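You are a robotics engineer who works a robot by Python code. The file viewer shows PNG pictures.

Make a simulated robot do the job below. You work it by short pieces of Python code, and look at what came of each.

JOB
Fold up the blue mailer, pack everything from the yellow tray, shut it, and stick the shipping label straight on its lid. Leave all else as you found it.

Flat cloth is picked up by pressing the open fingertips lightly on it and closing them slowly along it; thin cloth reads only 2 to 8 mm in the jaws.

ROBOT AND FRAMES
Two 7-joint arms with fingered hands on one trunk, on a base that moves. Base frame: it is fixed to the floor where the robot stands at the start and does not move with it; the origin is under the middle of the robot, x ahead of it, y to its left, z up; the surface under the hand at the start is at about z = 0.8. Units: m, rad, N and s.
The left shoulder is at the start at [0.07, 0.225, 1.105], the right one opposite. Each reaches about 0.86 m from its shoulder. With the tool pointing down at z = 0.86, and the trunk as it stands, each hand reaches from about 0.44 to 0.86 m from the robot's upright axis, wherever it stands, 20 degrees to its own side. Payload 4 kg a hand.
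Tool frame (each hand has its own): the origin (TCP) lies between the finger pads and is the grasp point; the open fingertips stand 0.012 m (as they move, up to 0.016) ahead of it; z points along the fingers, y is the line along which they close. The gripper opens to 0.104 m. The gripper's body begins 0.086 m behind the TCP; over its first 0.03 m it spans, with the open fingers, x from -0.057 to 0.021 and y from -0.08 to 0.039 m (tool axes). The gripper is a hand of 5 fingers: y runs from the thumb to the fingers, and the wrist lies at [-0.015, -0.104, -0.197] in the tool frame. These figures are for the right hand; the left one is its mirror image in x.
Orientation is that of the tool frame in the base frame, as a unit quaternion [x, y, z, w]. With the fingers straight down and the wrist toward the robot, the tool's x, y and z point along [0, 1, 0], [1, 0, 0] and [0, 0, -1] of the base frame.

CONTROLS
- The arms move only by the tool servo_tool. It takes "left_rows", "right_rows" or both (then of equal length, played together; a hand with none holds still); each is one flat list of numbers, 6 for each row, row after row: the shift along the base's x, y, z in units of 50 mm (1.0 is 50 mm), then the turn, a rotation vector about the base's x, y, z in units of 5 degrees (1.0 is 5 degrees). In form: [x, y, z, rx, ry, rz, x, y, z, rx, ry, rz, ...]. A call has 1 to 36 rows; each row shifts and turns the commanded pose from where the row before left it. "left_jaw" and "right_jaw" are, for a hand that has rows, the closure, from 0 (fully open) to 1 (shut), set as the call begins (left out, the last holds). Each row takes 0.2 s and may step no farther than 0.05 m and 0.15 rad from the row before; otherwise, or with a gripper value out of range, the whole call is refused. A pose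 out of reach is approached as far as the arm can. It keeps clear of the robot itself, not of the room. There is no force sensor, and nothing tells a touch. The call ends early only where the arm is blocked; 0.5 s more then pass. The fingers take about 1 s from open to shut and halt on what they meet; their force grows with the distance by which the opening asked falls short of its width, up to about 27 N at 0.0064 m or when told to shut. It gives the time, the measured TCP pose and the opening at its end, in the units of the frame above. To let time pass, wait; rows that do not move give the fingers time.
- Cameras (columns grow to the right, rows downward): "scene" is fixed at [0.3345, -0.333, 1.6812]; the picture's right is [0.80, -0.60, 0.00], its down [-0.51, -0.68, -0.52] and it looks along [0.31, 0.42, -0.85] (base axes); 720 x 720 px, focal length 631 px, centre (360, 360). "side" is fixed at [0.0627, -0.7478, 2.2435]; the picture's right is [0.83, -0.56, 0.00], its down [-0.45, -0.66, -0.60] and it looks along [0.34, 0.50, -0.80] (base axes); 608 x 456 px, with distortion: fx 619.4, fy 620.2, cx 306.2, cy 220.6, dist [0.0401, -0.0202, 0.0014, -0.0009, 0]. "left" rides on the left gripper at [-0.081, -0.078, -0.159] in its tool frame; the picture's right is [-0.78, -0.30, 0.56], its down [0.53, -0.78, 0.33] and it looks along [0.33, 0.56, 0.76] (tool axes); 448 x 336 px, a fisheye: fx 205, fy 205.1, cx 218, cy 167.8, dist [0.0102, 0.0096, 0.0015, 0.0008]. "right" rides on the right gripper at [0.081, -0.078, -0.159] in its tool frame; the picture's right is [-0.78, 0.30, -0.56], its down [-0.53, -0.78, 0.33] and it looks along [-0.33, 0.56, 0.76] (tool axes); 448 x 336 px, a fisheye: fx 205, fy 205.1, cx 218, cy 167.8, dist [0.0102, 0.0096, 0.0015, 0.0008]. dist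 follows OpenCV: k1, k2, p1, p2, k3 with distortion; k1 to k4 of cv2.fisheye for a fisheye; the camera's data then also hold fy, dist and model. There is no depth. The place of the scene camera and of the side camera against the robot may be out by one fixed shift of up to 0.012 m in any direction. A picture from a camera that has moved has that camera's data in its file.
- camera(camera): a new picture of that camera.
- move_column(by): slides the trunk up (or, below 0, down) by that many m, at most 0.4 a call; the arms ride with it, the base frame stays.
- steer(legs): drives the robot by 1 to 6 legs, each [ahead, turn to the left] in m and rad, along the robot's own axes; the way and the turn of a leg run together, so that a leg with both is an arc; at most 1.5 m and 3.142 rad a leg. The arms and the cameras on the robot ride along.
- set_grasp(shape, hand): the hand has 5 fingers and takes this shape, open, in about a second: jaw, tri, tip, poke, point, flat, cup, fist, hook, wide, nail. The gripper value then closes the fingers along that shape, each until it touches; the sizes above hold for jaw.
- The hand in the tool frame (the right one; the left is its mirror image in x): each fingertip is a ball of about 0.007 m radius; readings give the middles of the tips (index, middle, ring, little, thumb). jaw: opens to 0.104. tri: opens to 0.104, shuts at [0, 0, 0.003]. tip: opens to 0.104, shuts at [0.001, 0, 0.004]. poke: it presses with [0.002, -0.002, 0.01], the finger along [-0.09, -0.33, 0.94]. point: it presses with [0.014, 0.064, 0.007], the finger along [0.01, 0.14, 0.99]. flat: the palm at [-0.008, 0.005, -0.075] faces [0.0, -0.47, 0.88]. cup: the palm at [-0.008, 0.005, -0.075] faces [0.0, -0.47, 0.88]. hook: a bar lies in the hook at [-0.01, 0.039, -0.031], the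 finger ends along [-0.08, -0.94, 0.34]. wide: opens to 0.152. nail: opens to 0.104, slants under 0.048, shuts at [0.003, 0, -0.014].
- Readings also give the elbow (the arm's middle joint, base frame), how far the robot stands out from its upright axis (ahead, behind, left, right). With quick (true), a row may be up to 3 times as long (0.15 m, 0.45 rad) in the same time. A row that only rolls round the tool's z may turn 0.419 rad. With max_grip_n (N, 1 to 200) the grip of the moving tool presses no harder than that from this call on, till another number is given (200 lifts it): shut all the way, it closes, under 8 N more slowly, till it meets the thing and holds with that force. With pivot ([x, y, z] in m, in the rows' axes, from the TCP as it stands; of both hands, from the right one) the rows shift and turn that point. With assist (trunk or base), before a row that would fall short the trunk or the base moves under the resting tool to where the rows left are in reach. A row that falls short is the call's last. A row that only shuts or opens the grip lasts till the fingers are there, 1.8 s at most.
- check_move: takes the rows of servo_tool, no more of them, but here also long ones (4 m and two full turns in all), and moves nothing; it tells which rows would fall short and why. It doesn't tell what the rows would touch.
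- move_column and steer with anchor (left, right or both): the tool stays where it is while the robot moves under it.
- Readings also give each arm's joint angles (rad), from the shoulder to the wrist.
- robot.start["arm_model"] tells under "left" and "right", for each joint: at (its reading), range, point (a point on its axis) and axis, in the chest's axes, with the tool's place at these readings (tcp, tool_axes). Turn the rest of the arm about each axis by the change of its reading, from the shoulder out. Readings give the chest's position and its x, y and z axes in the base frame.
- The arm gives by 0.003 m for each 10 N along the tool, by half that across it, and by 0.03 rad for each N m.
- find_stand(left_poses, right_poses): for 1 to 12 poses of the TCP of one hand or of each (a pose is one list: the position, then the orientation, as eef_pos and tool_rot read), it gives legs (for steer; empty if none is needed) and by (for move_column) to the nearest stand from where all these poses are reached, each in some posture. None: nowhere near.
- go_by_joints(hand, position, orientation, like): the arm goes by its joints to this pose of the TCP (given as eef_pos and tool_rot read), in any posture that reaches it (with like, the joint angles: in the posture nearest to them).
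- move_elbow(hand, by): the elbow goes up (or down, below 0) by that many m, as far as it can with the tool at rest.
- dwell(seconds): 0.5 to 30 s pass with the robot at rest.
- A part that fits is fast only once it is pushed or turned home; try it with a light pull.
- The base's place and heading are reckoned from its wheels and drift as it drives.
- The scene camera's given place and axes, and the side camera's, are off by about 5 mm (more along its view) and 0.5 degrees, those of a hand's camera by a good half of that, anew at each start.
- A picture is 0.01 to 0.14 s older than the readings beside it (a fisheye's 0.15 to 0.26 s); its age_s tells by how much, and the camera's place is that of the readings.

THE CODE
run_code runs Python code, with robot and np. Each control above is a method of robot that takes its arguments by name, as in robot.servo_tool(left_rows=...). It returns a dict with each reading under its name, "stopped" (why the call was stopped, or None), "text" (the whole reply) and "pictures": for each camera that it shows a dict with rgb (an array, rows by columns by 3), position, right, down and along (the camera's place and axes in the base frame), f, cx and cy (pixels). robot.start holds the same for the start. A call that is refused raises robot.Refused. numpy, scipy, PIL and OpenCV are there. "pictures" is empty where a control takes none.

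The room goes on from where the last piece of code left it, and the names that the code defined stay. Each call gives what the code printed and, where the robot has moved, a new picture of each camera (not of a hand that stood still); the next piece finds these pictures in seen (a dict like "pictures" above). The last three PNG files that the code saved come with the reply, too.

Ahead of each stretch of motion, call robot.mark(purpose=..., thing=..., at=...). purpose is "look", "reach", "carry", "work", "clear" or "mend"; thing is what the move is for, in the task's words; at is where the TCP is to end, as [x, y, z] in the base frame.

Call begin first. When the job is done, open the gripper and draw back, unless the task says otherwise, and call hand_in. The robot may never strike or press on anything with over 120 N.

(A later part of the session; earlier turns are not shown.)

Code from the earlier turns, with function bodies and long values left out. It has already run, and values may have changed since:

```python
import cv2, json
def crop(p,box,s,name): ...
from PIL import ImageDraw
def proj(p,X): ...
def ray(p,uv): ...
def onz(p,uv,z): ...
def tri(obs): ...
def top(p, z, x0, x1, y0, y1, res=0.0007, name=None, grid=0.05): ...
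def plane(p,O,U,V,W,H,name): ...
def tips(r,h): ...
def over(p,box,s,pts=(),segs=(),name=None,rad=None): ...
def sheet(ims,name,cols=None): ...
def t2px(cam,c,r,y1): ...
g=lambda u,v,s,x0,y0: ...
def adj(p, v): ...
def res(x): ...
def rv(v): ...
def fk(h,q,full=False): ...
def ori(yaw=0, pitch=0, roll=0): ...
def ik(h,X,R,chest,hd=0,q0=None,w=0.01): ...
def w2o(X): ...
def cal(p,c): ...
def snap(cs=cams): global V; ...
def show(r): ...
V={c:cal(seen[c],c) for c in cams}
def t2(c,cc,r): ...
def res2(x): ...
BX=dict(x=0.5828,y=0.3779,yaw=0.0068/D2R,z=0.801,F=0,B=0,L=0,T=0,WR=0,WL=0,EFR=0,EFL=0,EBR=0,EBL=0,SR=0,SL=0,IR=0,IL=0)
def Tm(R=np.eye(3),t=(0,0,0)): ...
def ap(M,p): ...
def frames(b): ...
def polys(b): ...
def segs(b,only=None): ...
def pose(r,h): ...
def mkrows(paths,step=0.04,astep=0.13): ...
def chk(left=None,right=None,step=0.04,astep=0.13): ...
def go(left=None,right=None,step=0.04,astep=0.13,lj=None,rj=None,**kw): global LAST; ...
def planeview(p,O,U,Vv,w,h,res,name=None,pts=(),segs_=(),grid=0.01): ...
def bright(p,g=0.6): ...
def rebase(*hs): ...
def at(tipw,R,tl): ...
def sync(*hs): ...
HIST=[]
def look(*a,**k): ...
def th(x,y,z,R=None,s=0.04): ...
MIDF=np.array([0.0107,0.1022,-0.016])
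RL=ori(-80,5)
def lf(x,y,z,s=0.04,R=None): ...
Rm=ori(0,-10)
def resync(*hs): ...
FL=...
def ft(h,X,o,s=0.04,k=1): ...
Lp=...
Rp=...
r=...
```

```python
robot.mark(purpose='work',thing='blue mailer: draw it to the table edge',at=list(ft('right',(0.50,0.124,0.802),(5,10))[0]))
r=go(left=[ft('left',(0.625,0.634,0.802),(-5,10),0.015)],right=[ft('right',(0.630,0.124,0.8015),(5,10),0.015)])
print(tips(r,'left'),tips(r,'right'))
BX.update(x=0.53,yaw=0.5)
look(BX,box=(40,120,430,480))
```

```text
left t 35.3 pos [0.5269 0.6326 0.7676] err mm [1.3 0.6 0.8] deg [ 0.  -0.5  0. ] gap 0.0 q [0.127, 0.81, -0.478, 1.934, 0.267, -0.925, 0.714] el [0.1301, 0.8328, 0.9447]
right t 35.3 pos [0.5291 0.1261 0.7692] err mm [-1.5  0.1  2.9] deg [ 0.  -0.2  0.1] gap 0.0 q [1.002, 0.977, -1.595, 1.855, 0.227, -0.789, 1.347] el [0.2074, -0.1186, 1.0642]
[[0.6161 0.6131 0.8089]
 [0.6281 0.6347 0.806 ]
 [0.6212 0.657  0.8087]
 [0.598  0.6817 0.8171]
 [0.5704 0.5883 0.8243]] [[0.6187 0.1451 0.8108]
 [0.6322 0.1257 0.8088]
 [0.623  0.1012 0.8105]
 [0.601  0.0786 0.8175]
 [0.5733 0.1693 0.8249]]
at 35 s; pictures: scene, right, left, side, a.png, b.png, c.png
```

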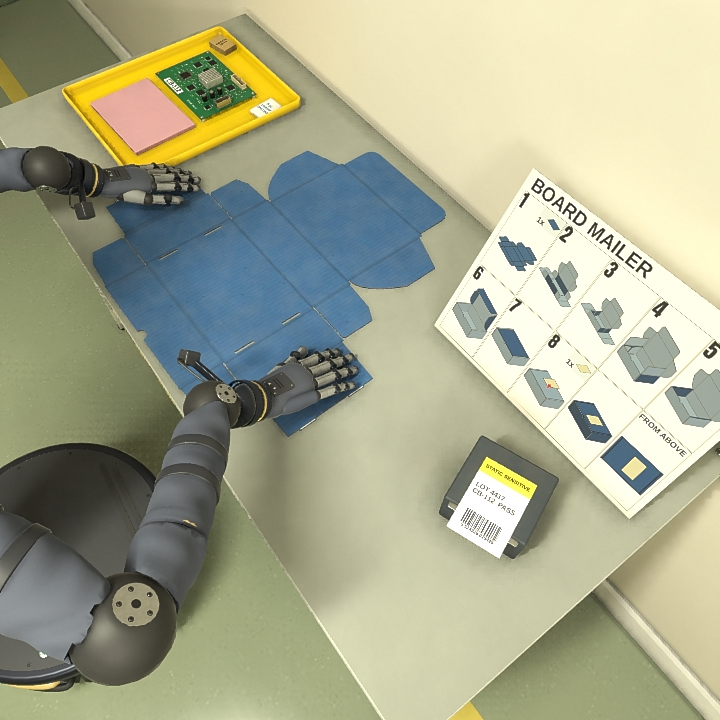

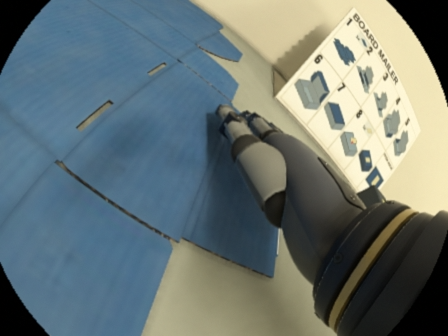

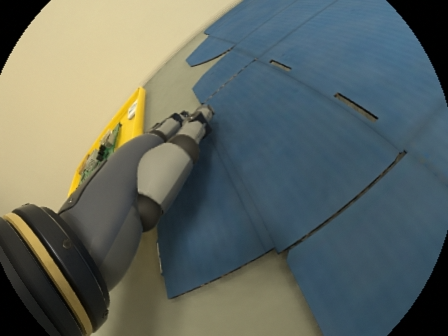

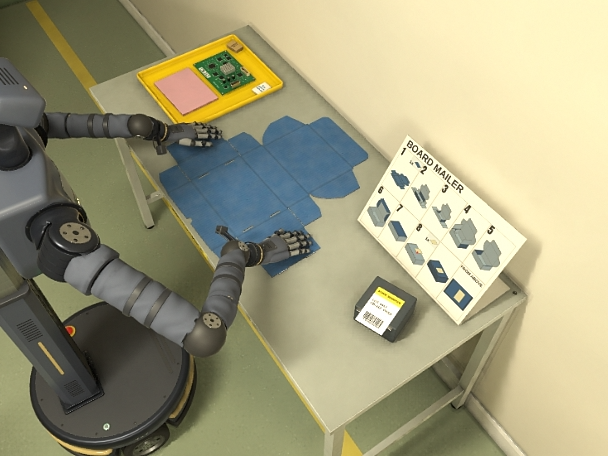

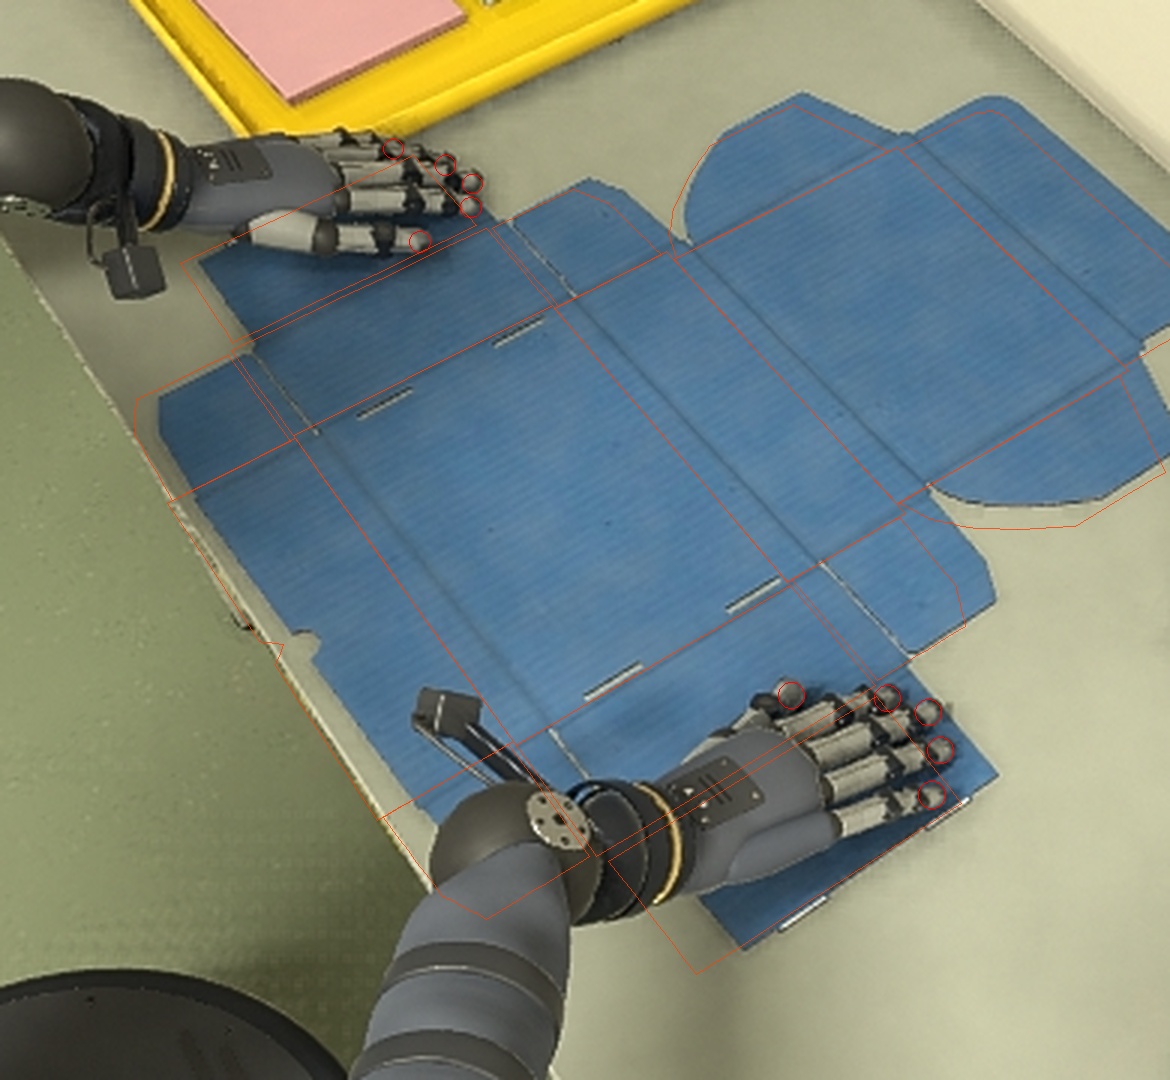

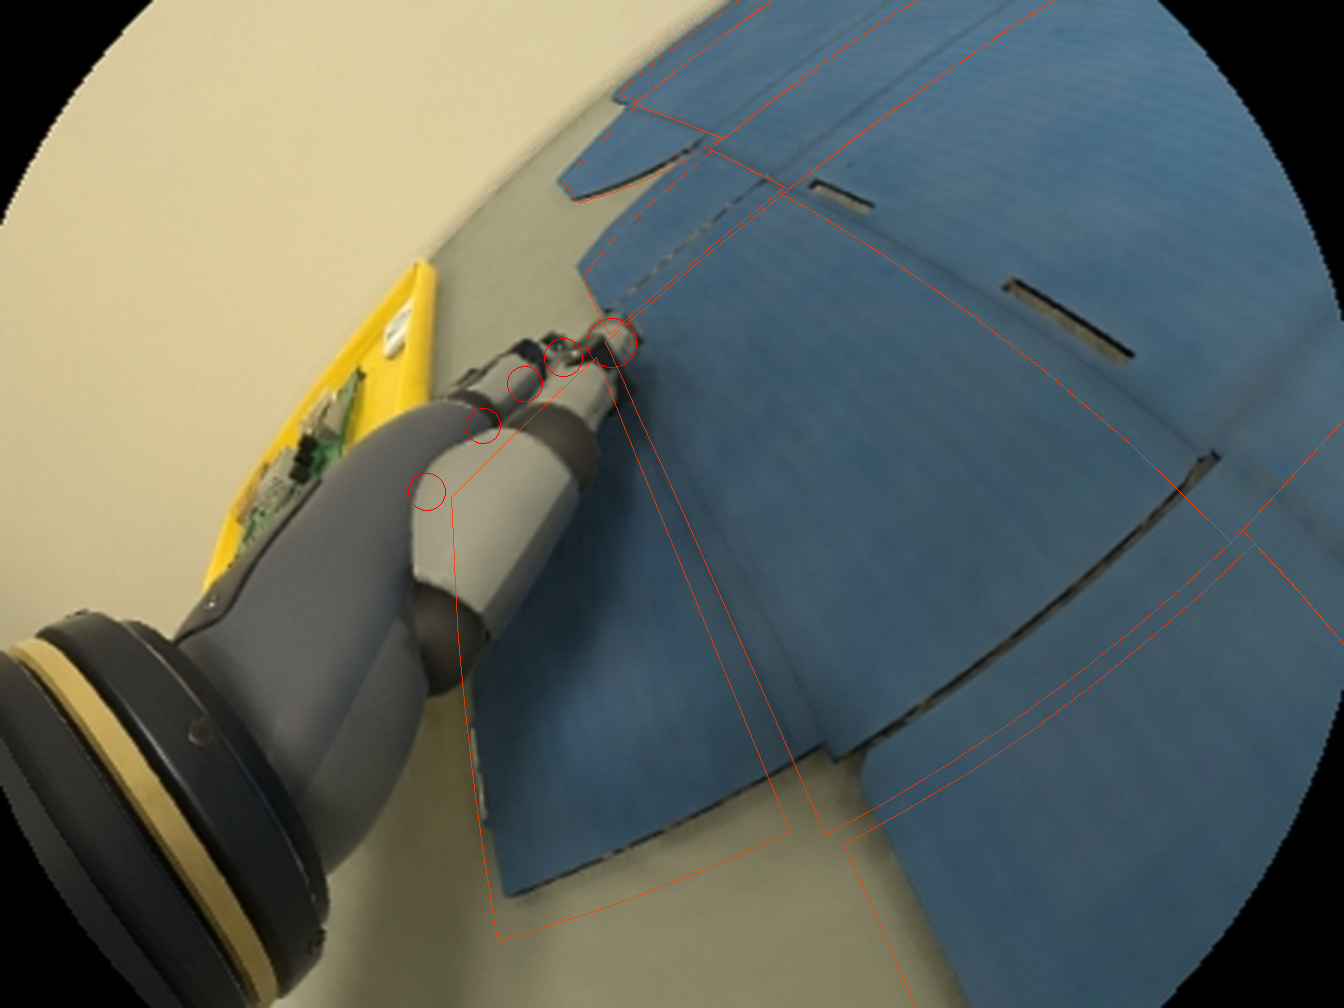

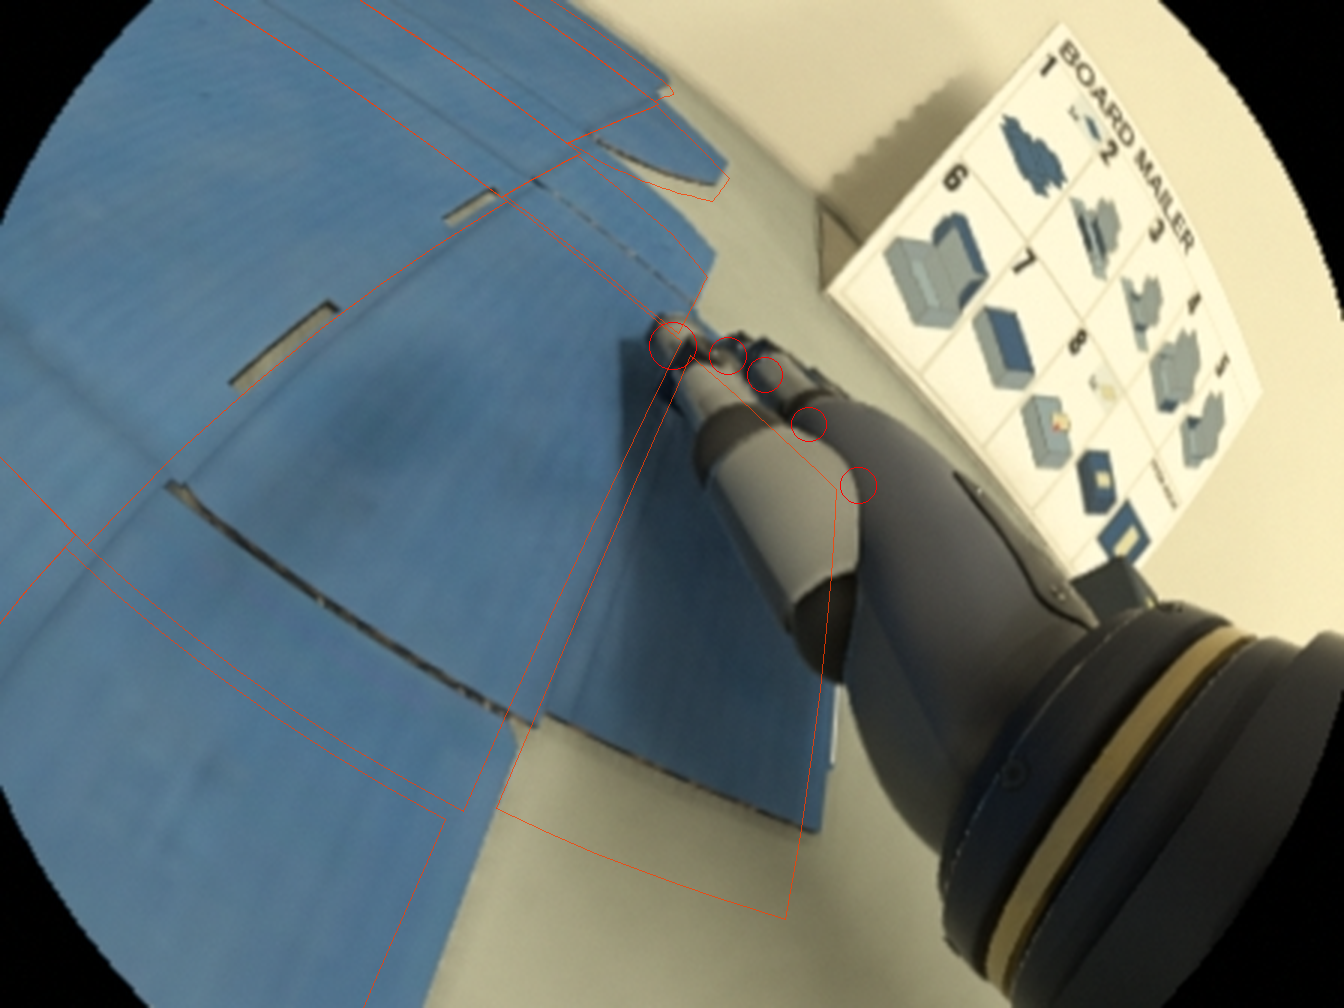

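```python
from scipy.optimize import minimize
def masks(p):
    a=cv2.GaussianBlur(p['rgb'],(0,0),0.7).astype(float); R,G,B=a[...,0],a[...,1],a[...,2]
    s=(B-R)/(B+R+1)
    blue=(s>0.17)&(B>30); bg=(s<-0.04)&(R>60)
    return blue,bg
def render(p,b,sc=1):
    M=np.zeros((p['rgb'].shape[0]*sc,p['rgb'].shape[1]*sc),np.uint8)
    for k,q in polys(b).items():
        q=np.vstack([q[i]+(q[(i+1)%len(q)]-q[i])*t for i in range(len(q)) for t in np.arange(0,1,.2)])
        uv=(proj(p,q)+.5)*sc-.5; cv2.fillPoly(M,[np.round(uv*16).astype(np.int32)],255,cv2.LINE_8,4)
    return cv2.resize(M,p['rgb'].shape[1::-1],interpolation=cv2.INTER_AREA)/255.
def fit(b,keys,cs=('scene',),ver=True):
    ms={c:masks(V[c]) for c in cs}; sc=np.array([0.004 if k in'xyz' else(1 if k=='yaw' else 5) for k in keys])
    def mk(v): d=dict(b); d.update({k:float(b[k]+v[i]*sc[i]) for i,k in enumerate(keys)}); return d
    def f(v):
        d=mk(v); t=0
        for c in cs:
            M=render(V[c],d,2); t+=((1-M)*ms[c][0]).sum()+(M*ms[c][1]).sum()
        return t
    n=len(keys); o=minimize(f,np.zeros(n),method='Nelder-Mead',options=dict(initial_simplex=np.vstack([np.zeros(n),np.eye(n)]),xatol=.03,fatol=.5,maxfev=120*n))
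    d=mk(o.x)
    if ver: print({k:round(d[k],4) for k in keys},round(o.fun))
    return d
BX.update(x=0.548,yaw=1.5); BX=fit(BX,['x','y','yaw'])
G=frames(BX); eR=ap(G['floor'],(0.085,-0.255,0)); eL=ap(G['floor'],(0.085,0.255,0)); print(eR,eL)
oL=(-5,-15); oR=(5,-15)
Lp=[ft('left',(0.630,0.634,0.804),(-5,5)),ft('left',(0.638,0.634,0.804),(-5,-12)),ft('left',(0.638,0.634,0.7995),oL),ft('left',(0.634,0.634,0.7995),oL)]
Rp=[ft('right',(0.64,0.124,0.818),(5,5)),ft('right',(eR[0]+0.02,0.124,0.815),(5,-12)),ft('right',(eR[0]+0.02,0.124,0.7975),oR,0.01),ft('right',(0.637,0.124,0.7975),oR,0.01)]
Lp+=[ft('left',(0.57,0.634,0.7995),oL,0.014)]; Rp+=[ft('right',(0.573,0.124,0.7975),oR,0.014)]
r=chk(left=Lp,right=Rp)
if 'short' not in r['text']:
    robot.mark(purpose='mend',thing='blue mailer: hook its rear edges anew and draw it on',at=list(Rp[-1][0]))
    r=go(left=Lp,right=Rp); print(tips(r,'left'),tips(r,'right'))
    BX.update(x=0.485,yaw=0.5); look(None,box=(40,120,430,480)); BX=fit(BX,['x','y','yaw'])
```

```text
{'x': 0.5484, 'y': 0.3781, 'yaw': 2.1698} 5997
[0.643  0.1265 0.801 ] [0.6237 0.6361 0.801 ]
14 rows: every row is in reach
left fingertips at the last pose, as now bent (base frame): [[0.562, 0.612, 0.808], [0.573, 0.634, 0.801], [0.568, 0.657, 0.807], [0.551, 0.681, 0.825], [0.527, 0.587, 0.84]]
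right fingertips at the last pose, as now bent (base frame): [[0.565, 0.146, 0.807], [0.578, 0.126, 0.8], [0.57, 0.102, 0.806], [0.554, 0.079, 0.823], [0.531, 0.172, 0.838]]
left t 38.6 pos [0.4678 0.6303 0.8122] err mm [ 2.8 -2.1  2.8] deg [ 0.1 -0.6  0.1] gap 0.0 q [0.36, 0.864, -0.525, 2.009, 0.709, -1.466, 0.634] el [0.1769, 0.8394, 0.9743]
right t 38.6 pos [0.4669 0.1264 0.8074] err mm [-1.1  0.8  0. ] deg [-0.  -0.9  0.1] gap 0.0959 q [1.276, 0.991, -1.691, 1.932, 0.935, -1.045, 0.991] el [0.2252, -0.123, 1.1148]
[[0.5674 0.6105 0.8128]
 [0.5764 0.6332 0.8049]
 [0.5708 0.6541 0.8109]
 [0.5535 0.6782 0.8291]
 [0.5308 0.5844 0.8437]] [[0.5656 0.1461 0.8079]
 [0.5788 0.1251 0.8047]
 [0.5701 0.1027 0.8076]
 [0.5526 0.0801 0.8238]
 [0.5297 0.1713 0.8384]]
{'x': 0.4879, 'y': 0.38, 'yaw': 0.3051} 5860
at 39 s; pictures: scene, right, left, side, a.png, b.png, c.png
```

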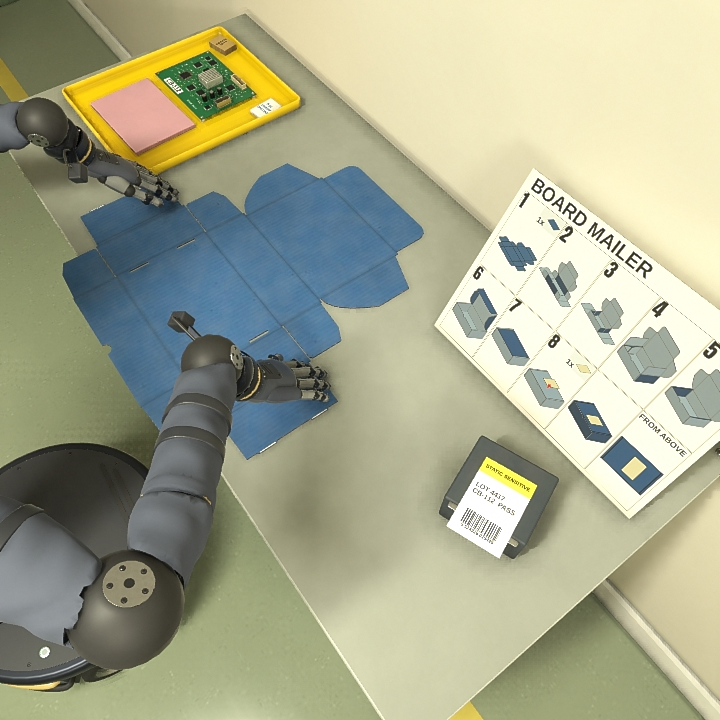

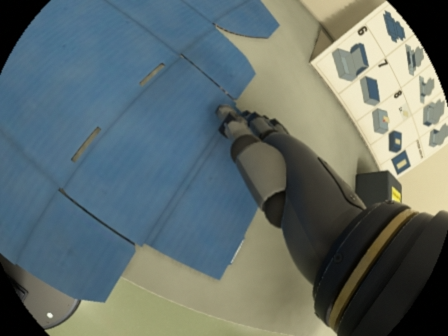

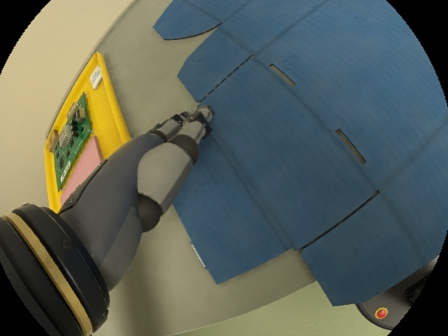

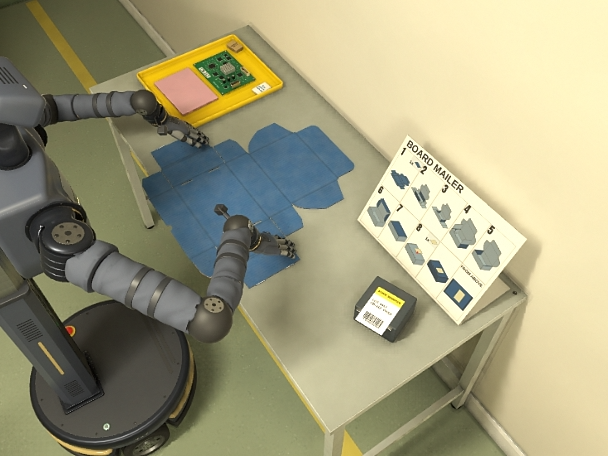

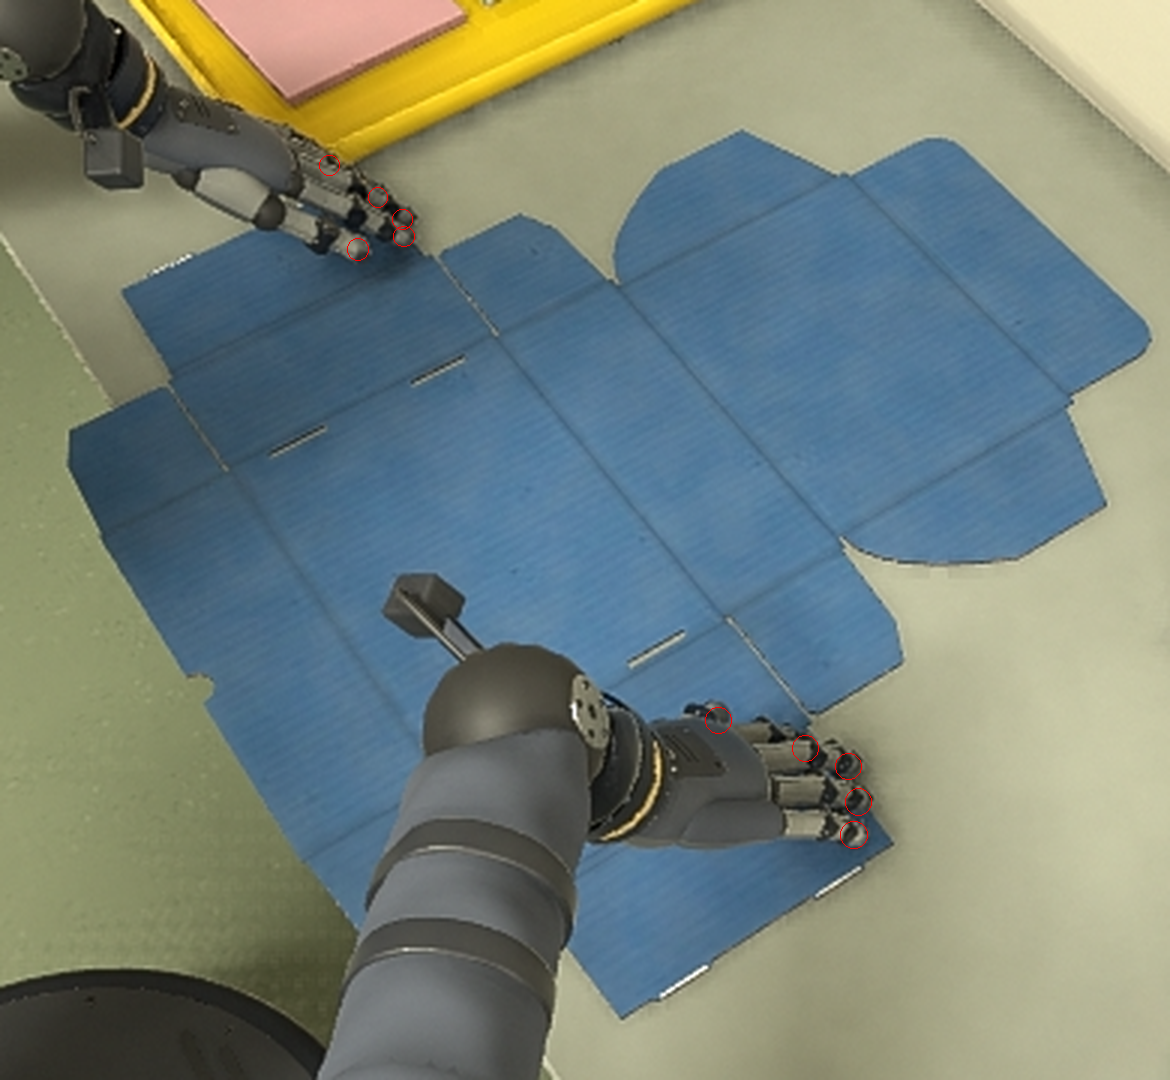

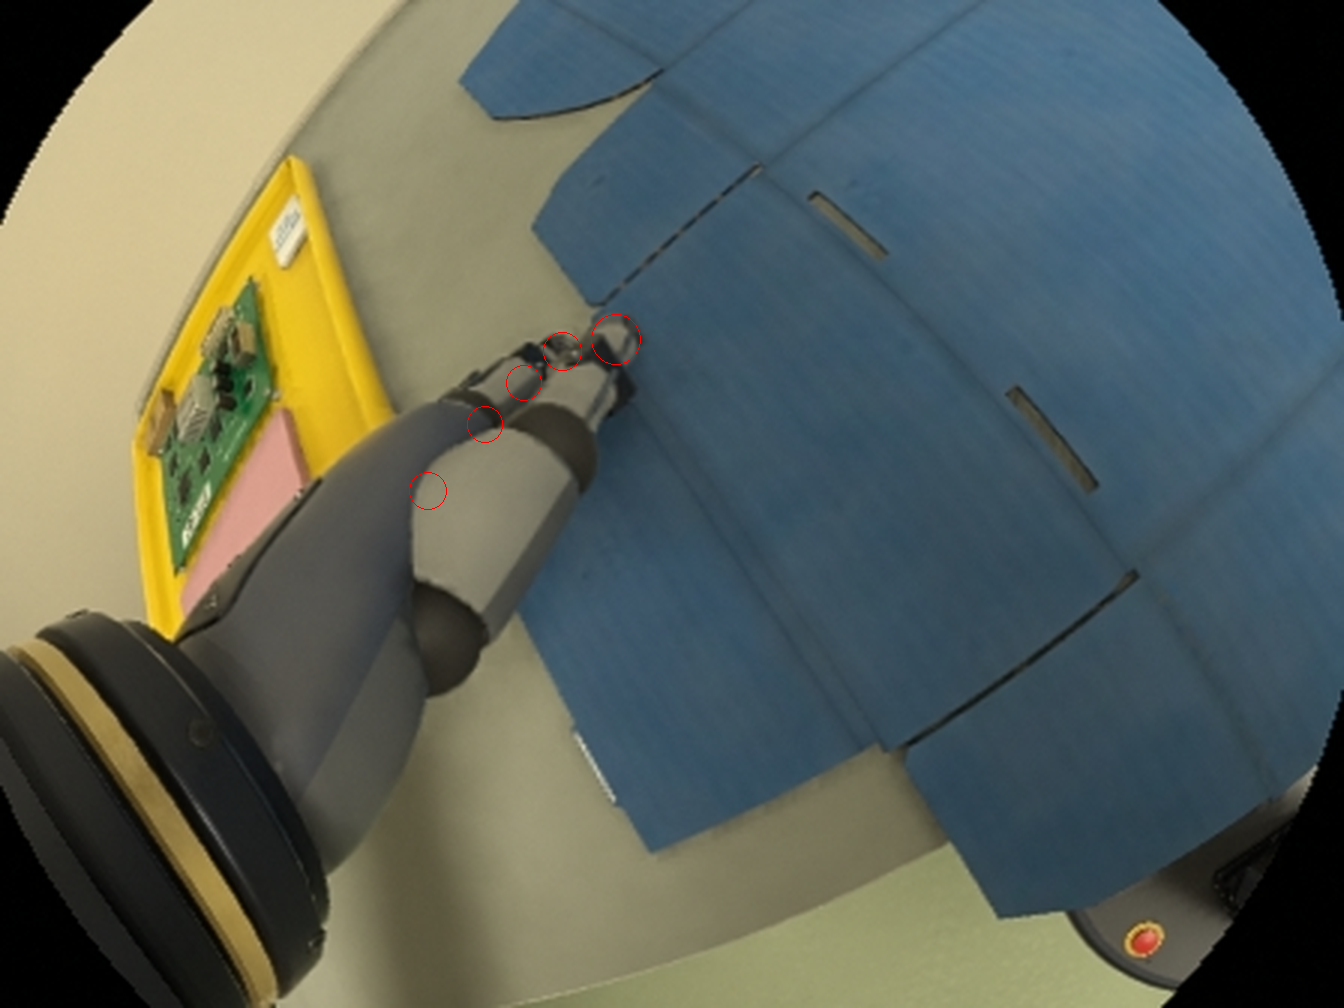

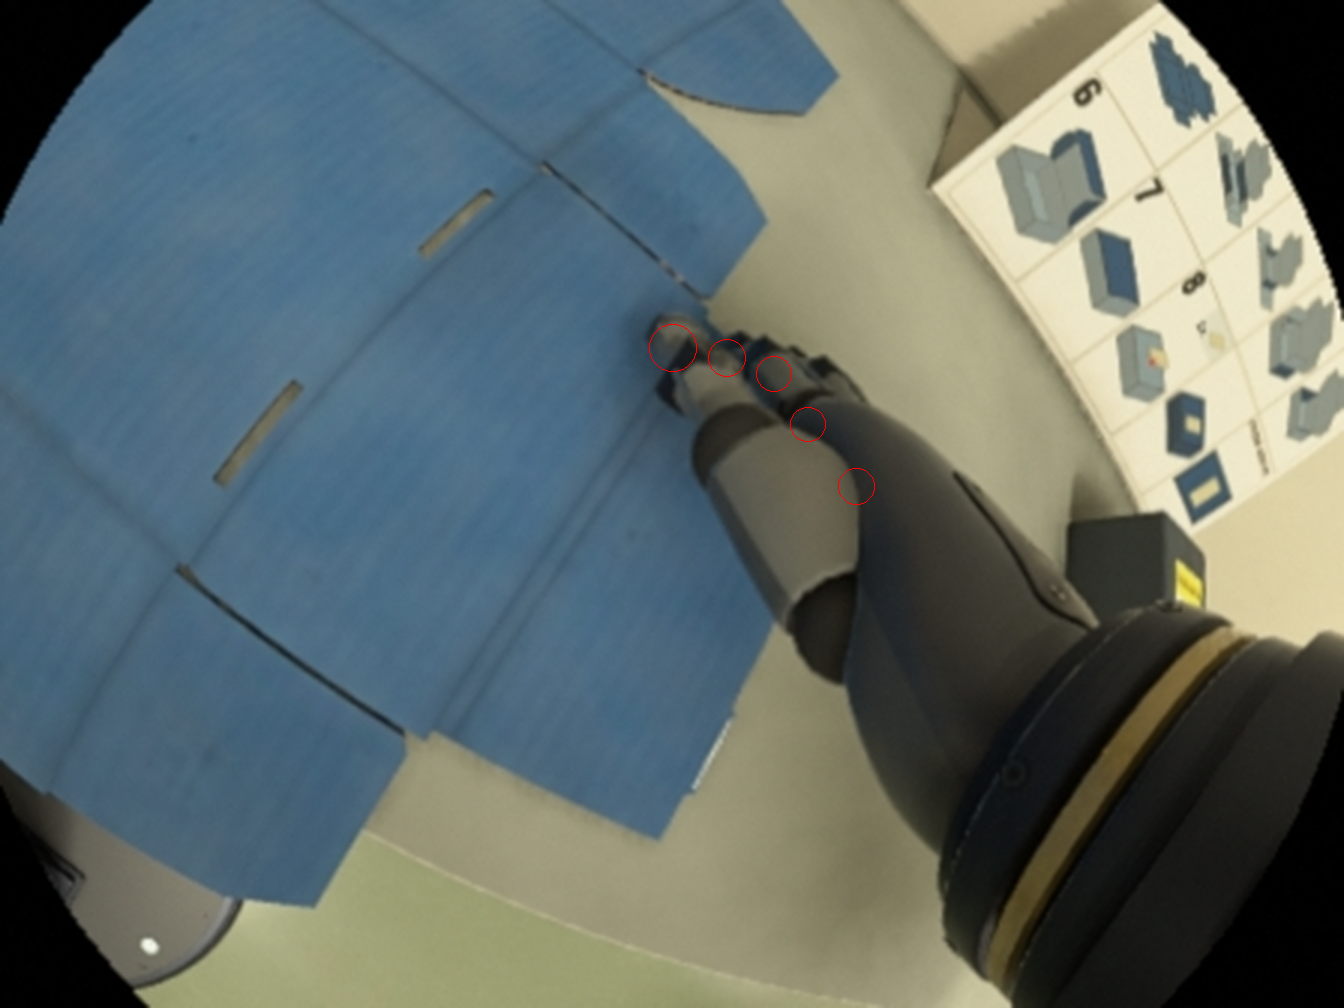

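```python
Lp=[ft('left',(0.482,0.634,0.7995),oL,0.016)]; Rp=[ft('right',(0.485,0.124,0.7975),oR,0.016)]
r=chk(left=Lp,right=Rp)
if 'short' not in r['text']:
    robot.mark(purpose='work',thing='blue mailer: draw it to the table edge',at=list(Rp[-1][0]))
    r=go(left=Lp,right=Rp); print(tips(r,'left'),tips(r,'right'))
    BX.update(x=0.40); look(BX,box=(0,140,400,520)); BX=fit(BX,['x','y','yaw']); fit(BX,['x','y','yaw','F'],('left',)); fit(BX,['x','y','yaw','F'],('right',))
```

```text
6 rows: every row is in reach
left fingertips at the last pose, as now bent (base frame): [[0.475, 0.612, 0.808], [0.486, 0.634, 0.801], [0.48, 0.657, 0.807], [0.463, 0.681, 0.825], [0.439, 0.587, 0.84]]
right fingertips at the last pose, as now bent (base frame): [[0.477, 0.146, 0.807], [0.491, 0.125, 0.803], [0.483, 0.102, 0.807], [0.466, 0.079, 0.823], [0.443, 0.172, 0.838]]
left t 40.3 pos [0.3784 0.6339 0.8112] err mm [1.4 1.5 1.8] deg [ 0.1 -1.   0.1] gap 0.0 q [0.075, 1.049, -0.436, 2.306, 0.67, -1.407, 0.806] el [0.1164, 0.8795, 1.0029]
right t 40.3 pos [0.3813 0.1239 0.81  ] err mm [ 1.3 -1.7  2.6] deg [ 0.2 -1.4  0.1] gap 0.0959 q [1.237, 1.161, -1.751, 2.232, 0.763, -1.087, 1.159] el [0.1749, -0.1501, 1.1233]
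[[0.478  0.6141 0.8125]
 [0.4873 0.636  0.8061]
 [0.4814 0.6576 0.8107]
 [0.4639 0.6818 0.8288]
 [0.4411 0.5879 0.8431]] [[0.4784 0.1433 0.811 ]
 [0.4903 0.1226 0.8059]
 [0.4848 0.0994 0.811 ]
 [0.4669 0.0777 0.827 ]
 [0.4438 0.1688 0.8417]]
{'x': 0.3979, 'y': 0.3799, 'yaw': 0.2979} 6266
{'x': 0.3975, 'y': 0.3775, 'yaw': 0.3011, 'F': 2.5549} 2792
{'x': 0.3969, 'y': 0.3805, 'yaw': 0.7924, 'F': 4.9855} 3055
at 40 s; pictures: scene, right, left, side, a.png, b.png, c.png
```

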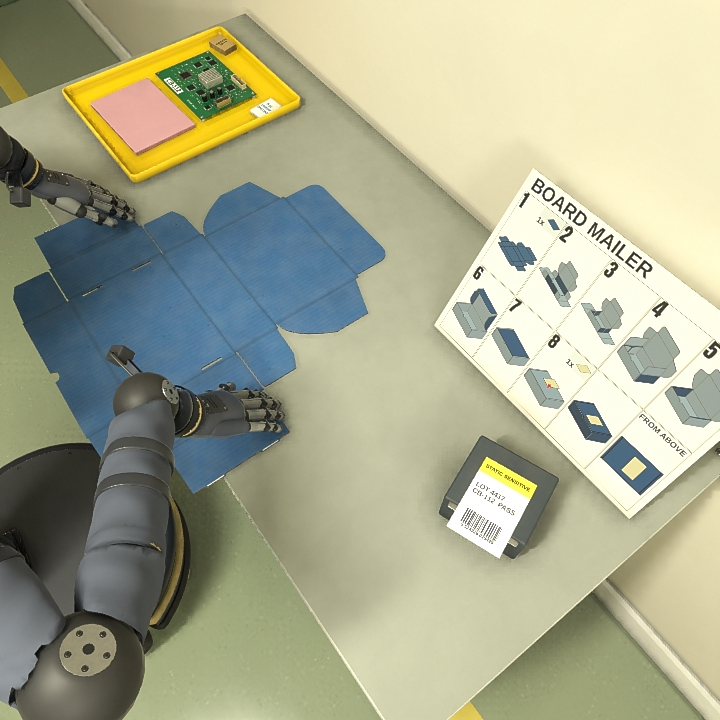

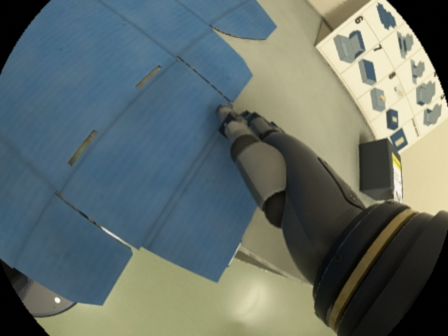

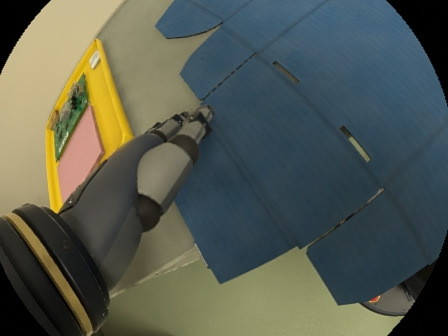

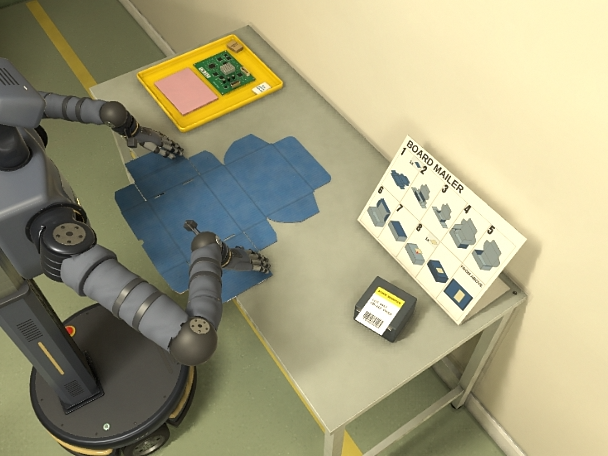

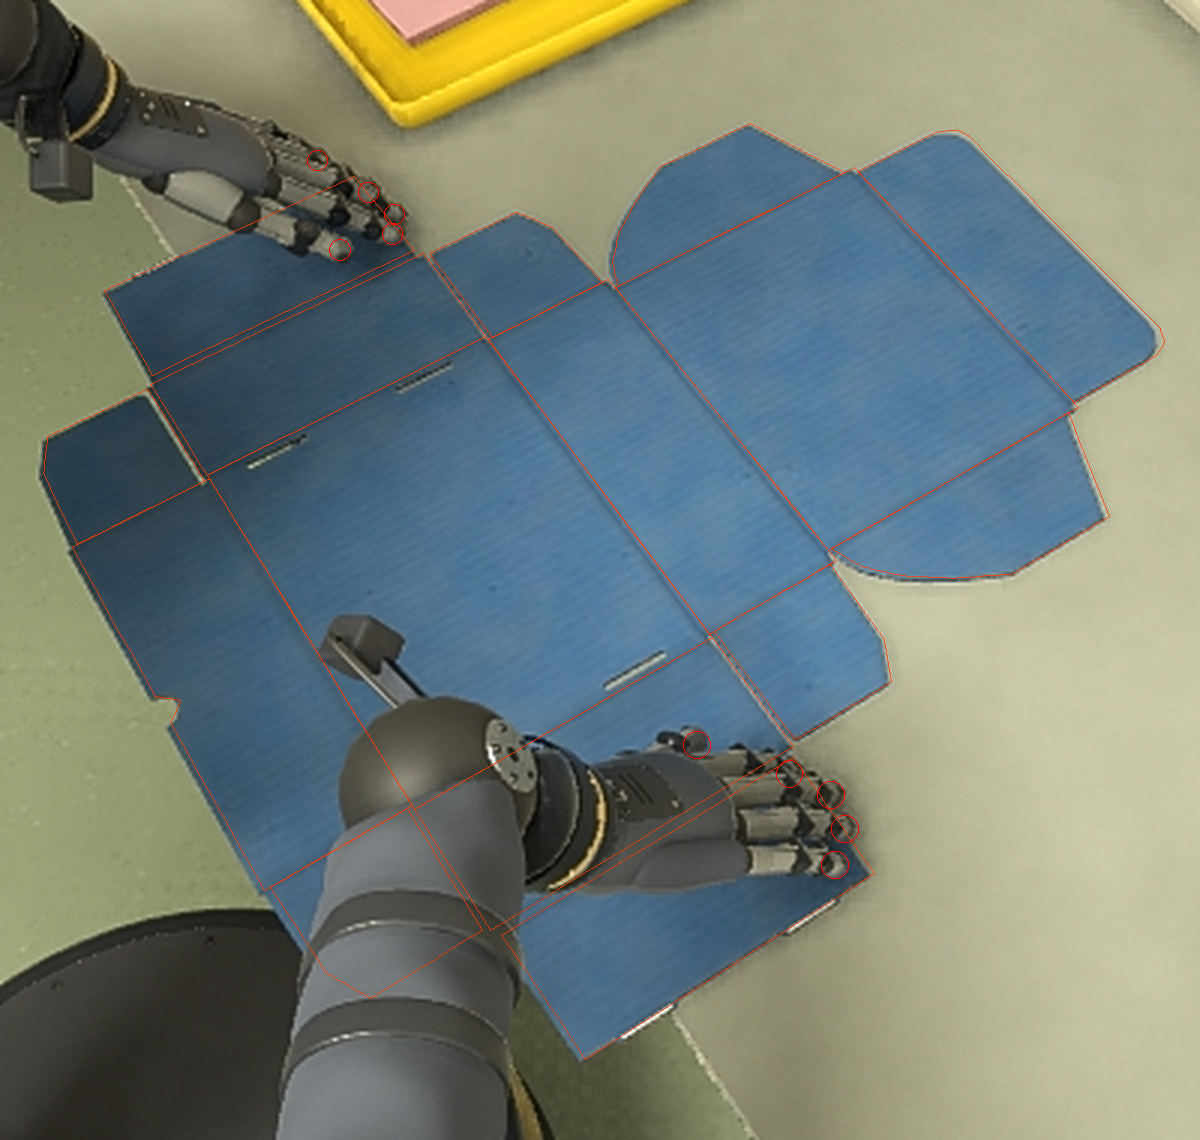

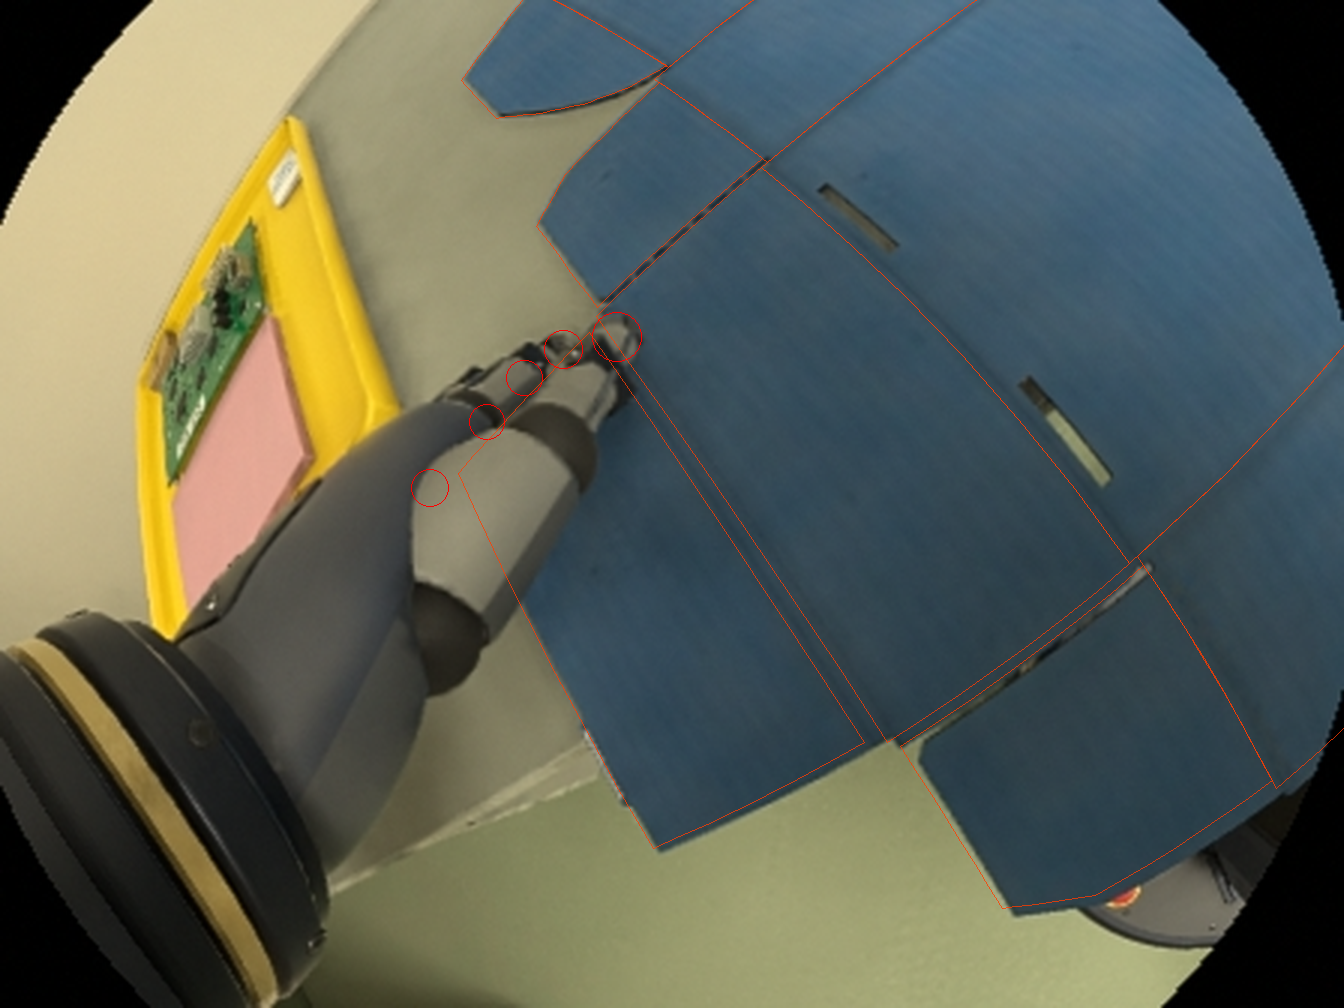

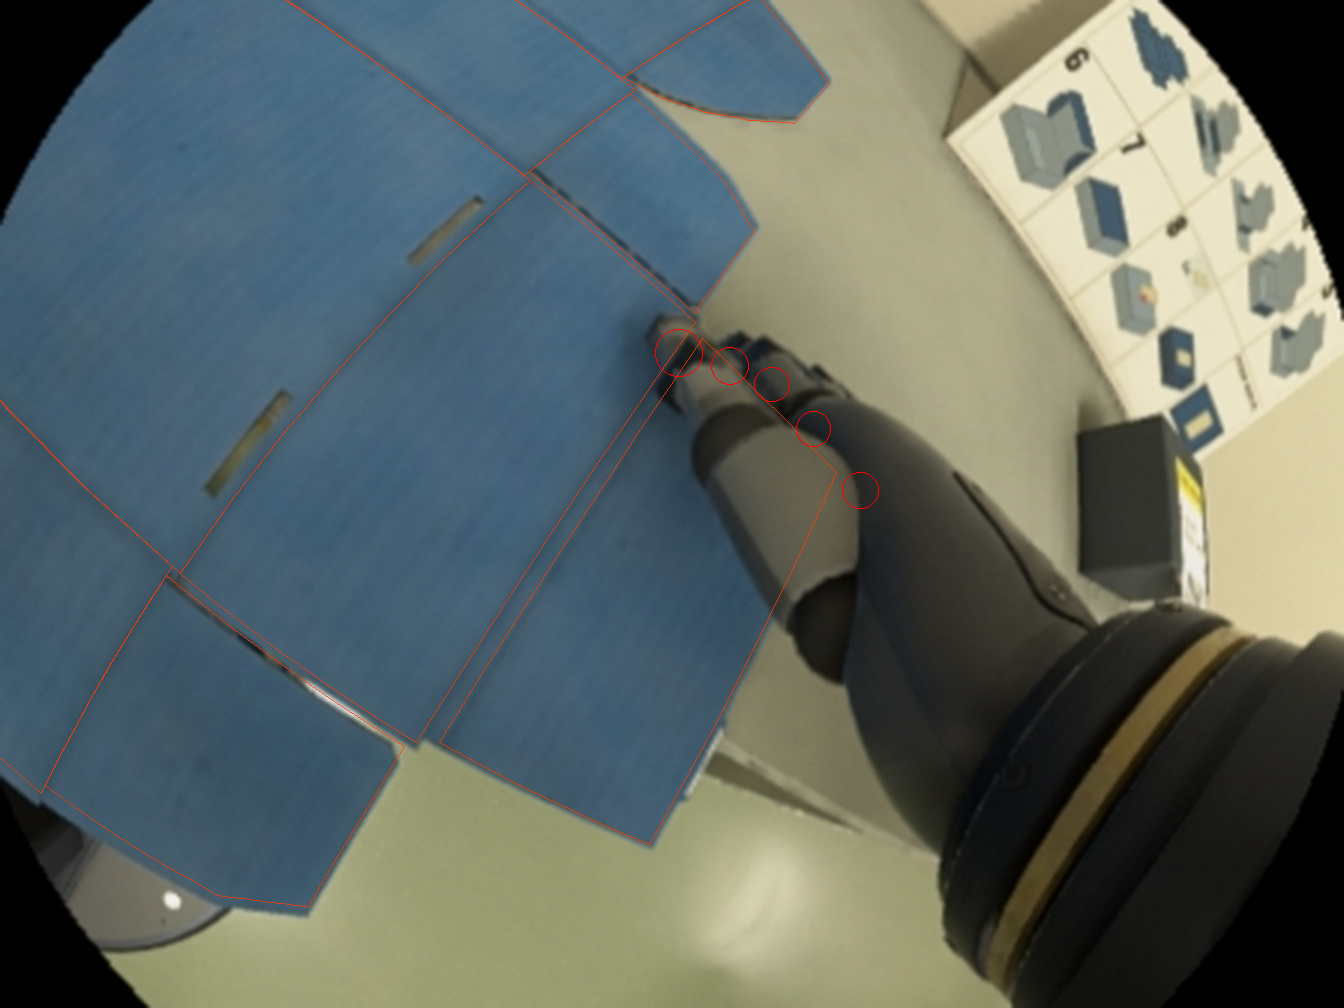

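```python
MCP=np.array([[0.011,0.030,-0.070],[-0.009,0.034,-0.068],[-0.028,0.031,-0.070],[-0.046,0.022,-0.075]])
THB=np.array([0.006,-0.028,-0.098])
def caps(h,T,thumb=None):
    # capsules in the tool frame; T: fingertip readings
    m=np.array([1,1,1.]) if h=='right' else np.array([-1,1,1.]); T=np.array(T); C=[]
    for i in range(4):
        a=MCP[i]*m; b=T[i]; L=[.081,.088,.083,.068][i]; d=np.linalg.norm(b-a); u=(b-a)/d
        n=np.array([0,u[2],-u[1]]); hgt=0.45*np.sqrt(max(L*L-d*d,0)); mid=a+u*d*.5+n*hgt
        C+=[('f%d'%i,a,mid,.009),('f%d'%i,mid,b,.0075),('palm',a,np.array([MCP[i][0]*.75-.004,-0.04,-0.108])*m,.013)]
    b=T[4]; a=THB*m; mid=a+(b-a)*.45
    C+=[('th',a,mid,.016),('th',mid,b,.009)]
    C+=[('wrist',np.array([-.015,-.062,-.138])*m,np.array([-.015,-.104,-.197])*m,.042),('cam',np.array([.086,-.086,-.17])*m,np.array([.086,-.086,-.17])*m,.022),('cam',np.array([.086,-.086,-.17])*m,np.array([.01,-.07,-.15])*m,.008)]
    return C
def spheres(h,X,R,T):
    S=[];N=[]
    for n,a,b,r in caps(h,T):
        for t in np.linspace(0,1,max(1,int(np.linalg.norm(b-a)/0.008)+1)): S.append(np.r_[X+R@(a+(b-a)*t),r]); N.append(n)
    return np.array(S),N
def drawS(im,p,box,s,S):
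    D=ImageDraw.Draw(im,'RGBA')
    for q in S:
        u,v=(proj(p,q[:3])+.5-np.array(box[:2]))*s; r=q[3]*p['f']/((q[:3]-p['position'])@p['along'])*s
        D.ellipse([u-r,v-r,u+r,v+r],outline=(255,0,0,110))
    return im
ims=[]
for rr,VV,h,box in[(HIST[-1][0],HIST[-1][1],'right',(90,330,310,480)),(HIST[-1][0],HIST[-1][1],'left',(0,120,160,240)),(HIST[4][0],HIST[4][1],'left',(60,110,280,300)),(HIST[5][0],HIST[5][1],'left',(60,110,280,240))]:
    S,N=spheres(h,*pose(rr,h),rr[h+'_fingertips']); ims.append(drawS(over(VV['scene'],box,3.6),VV['scene'],box,3.6,S))
sheet(ims,'a.png',2)
```

```text
at 40 s; pictures: a.png
```

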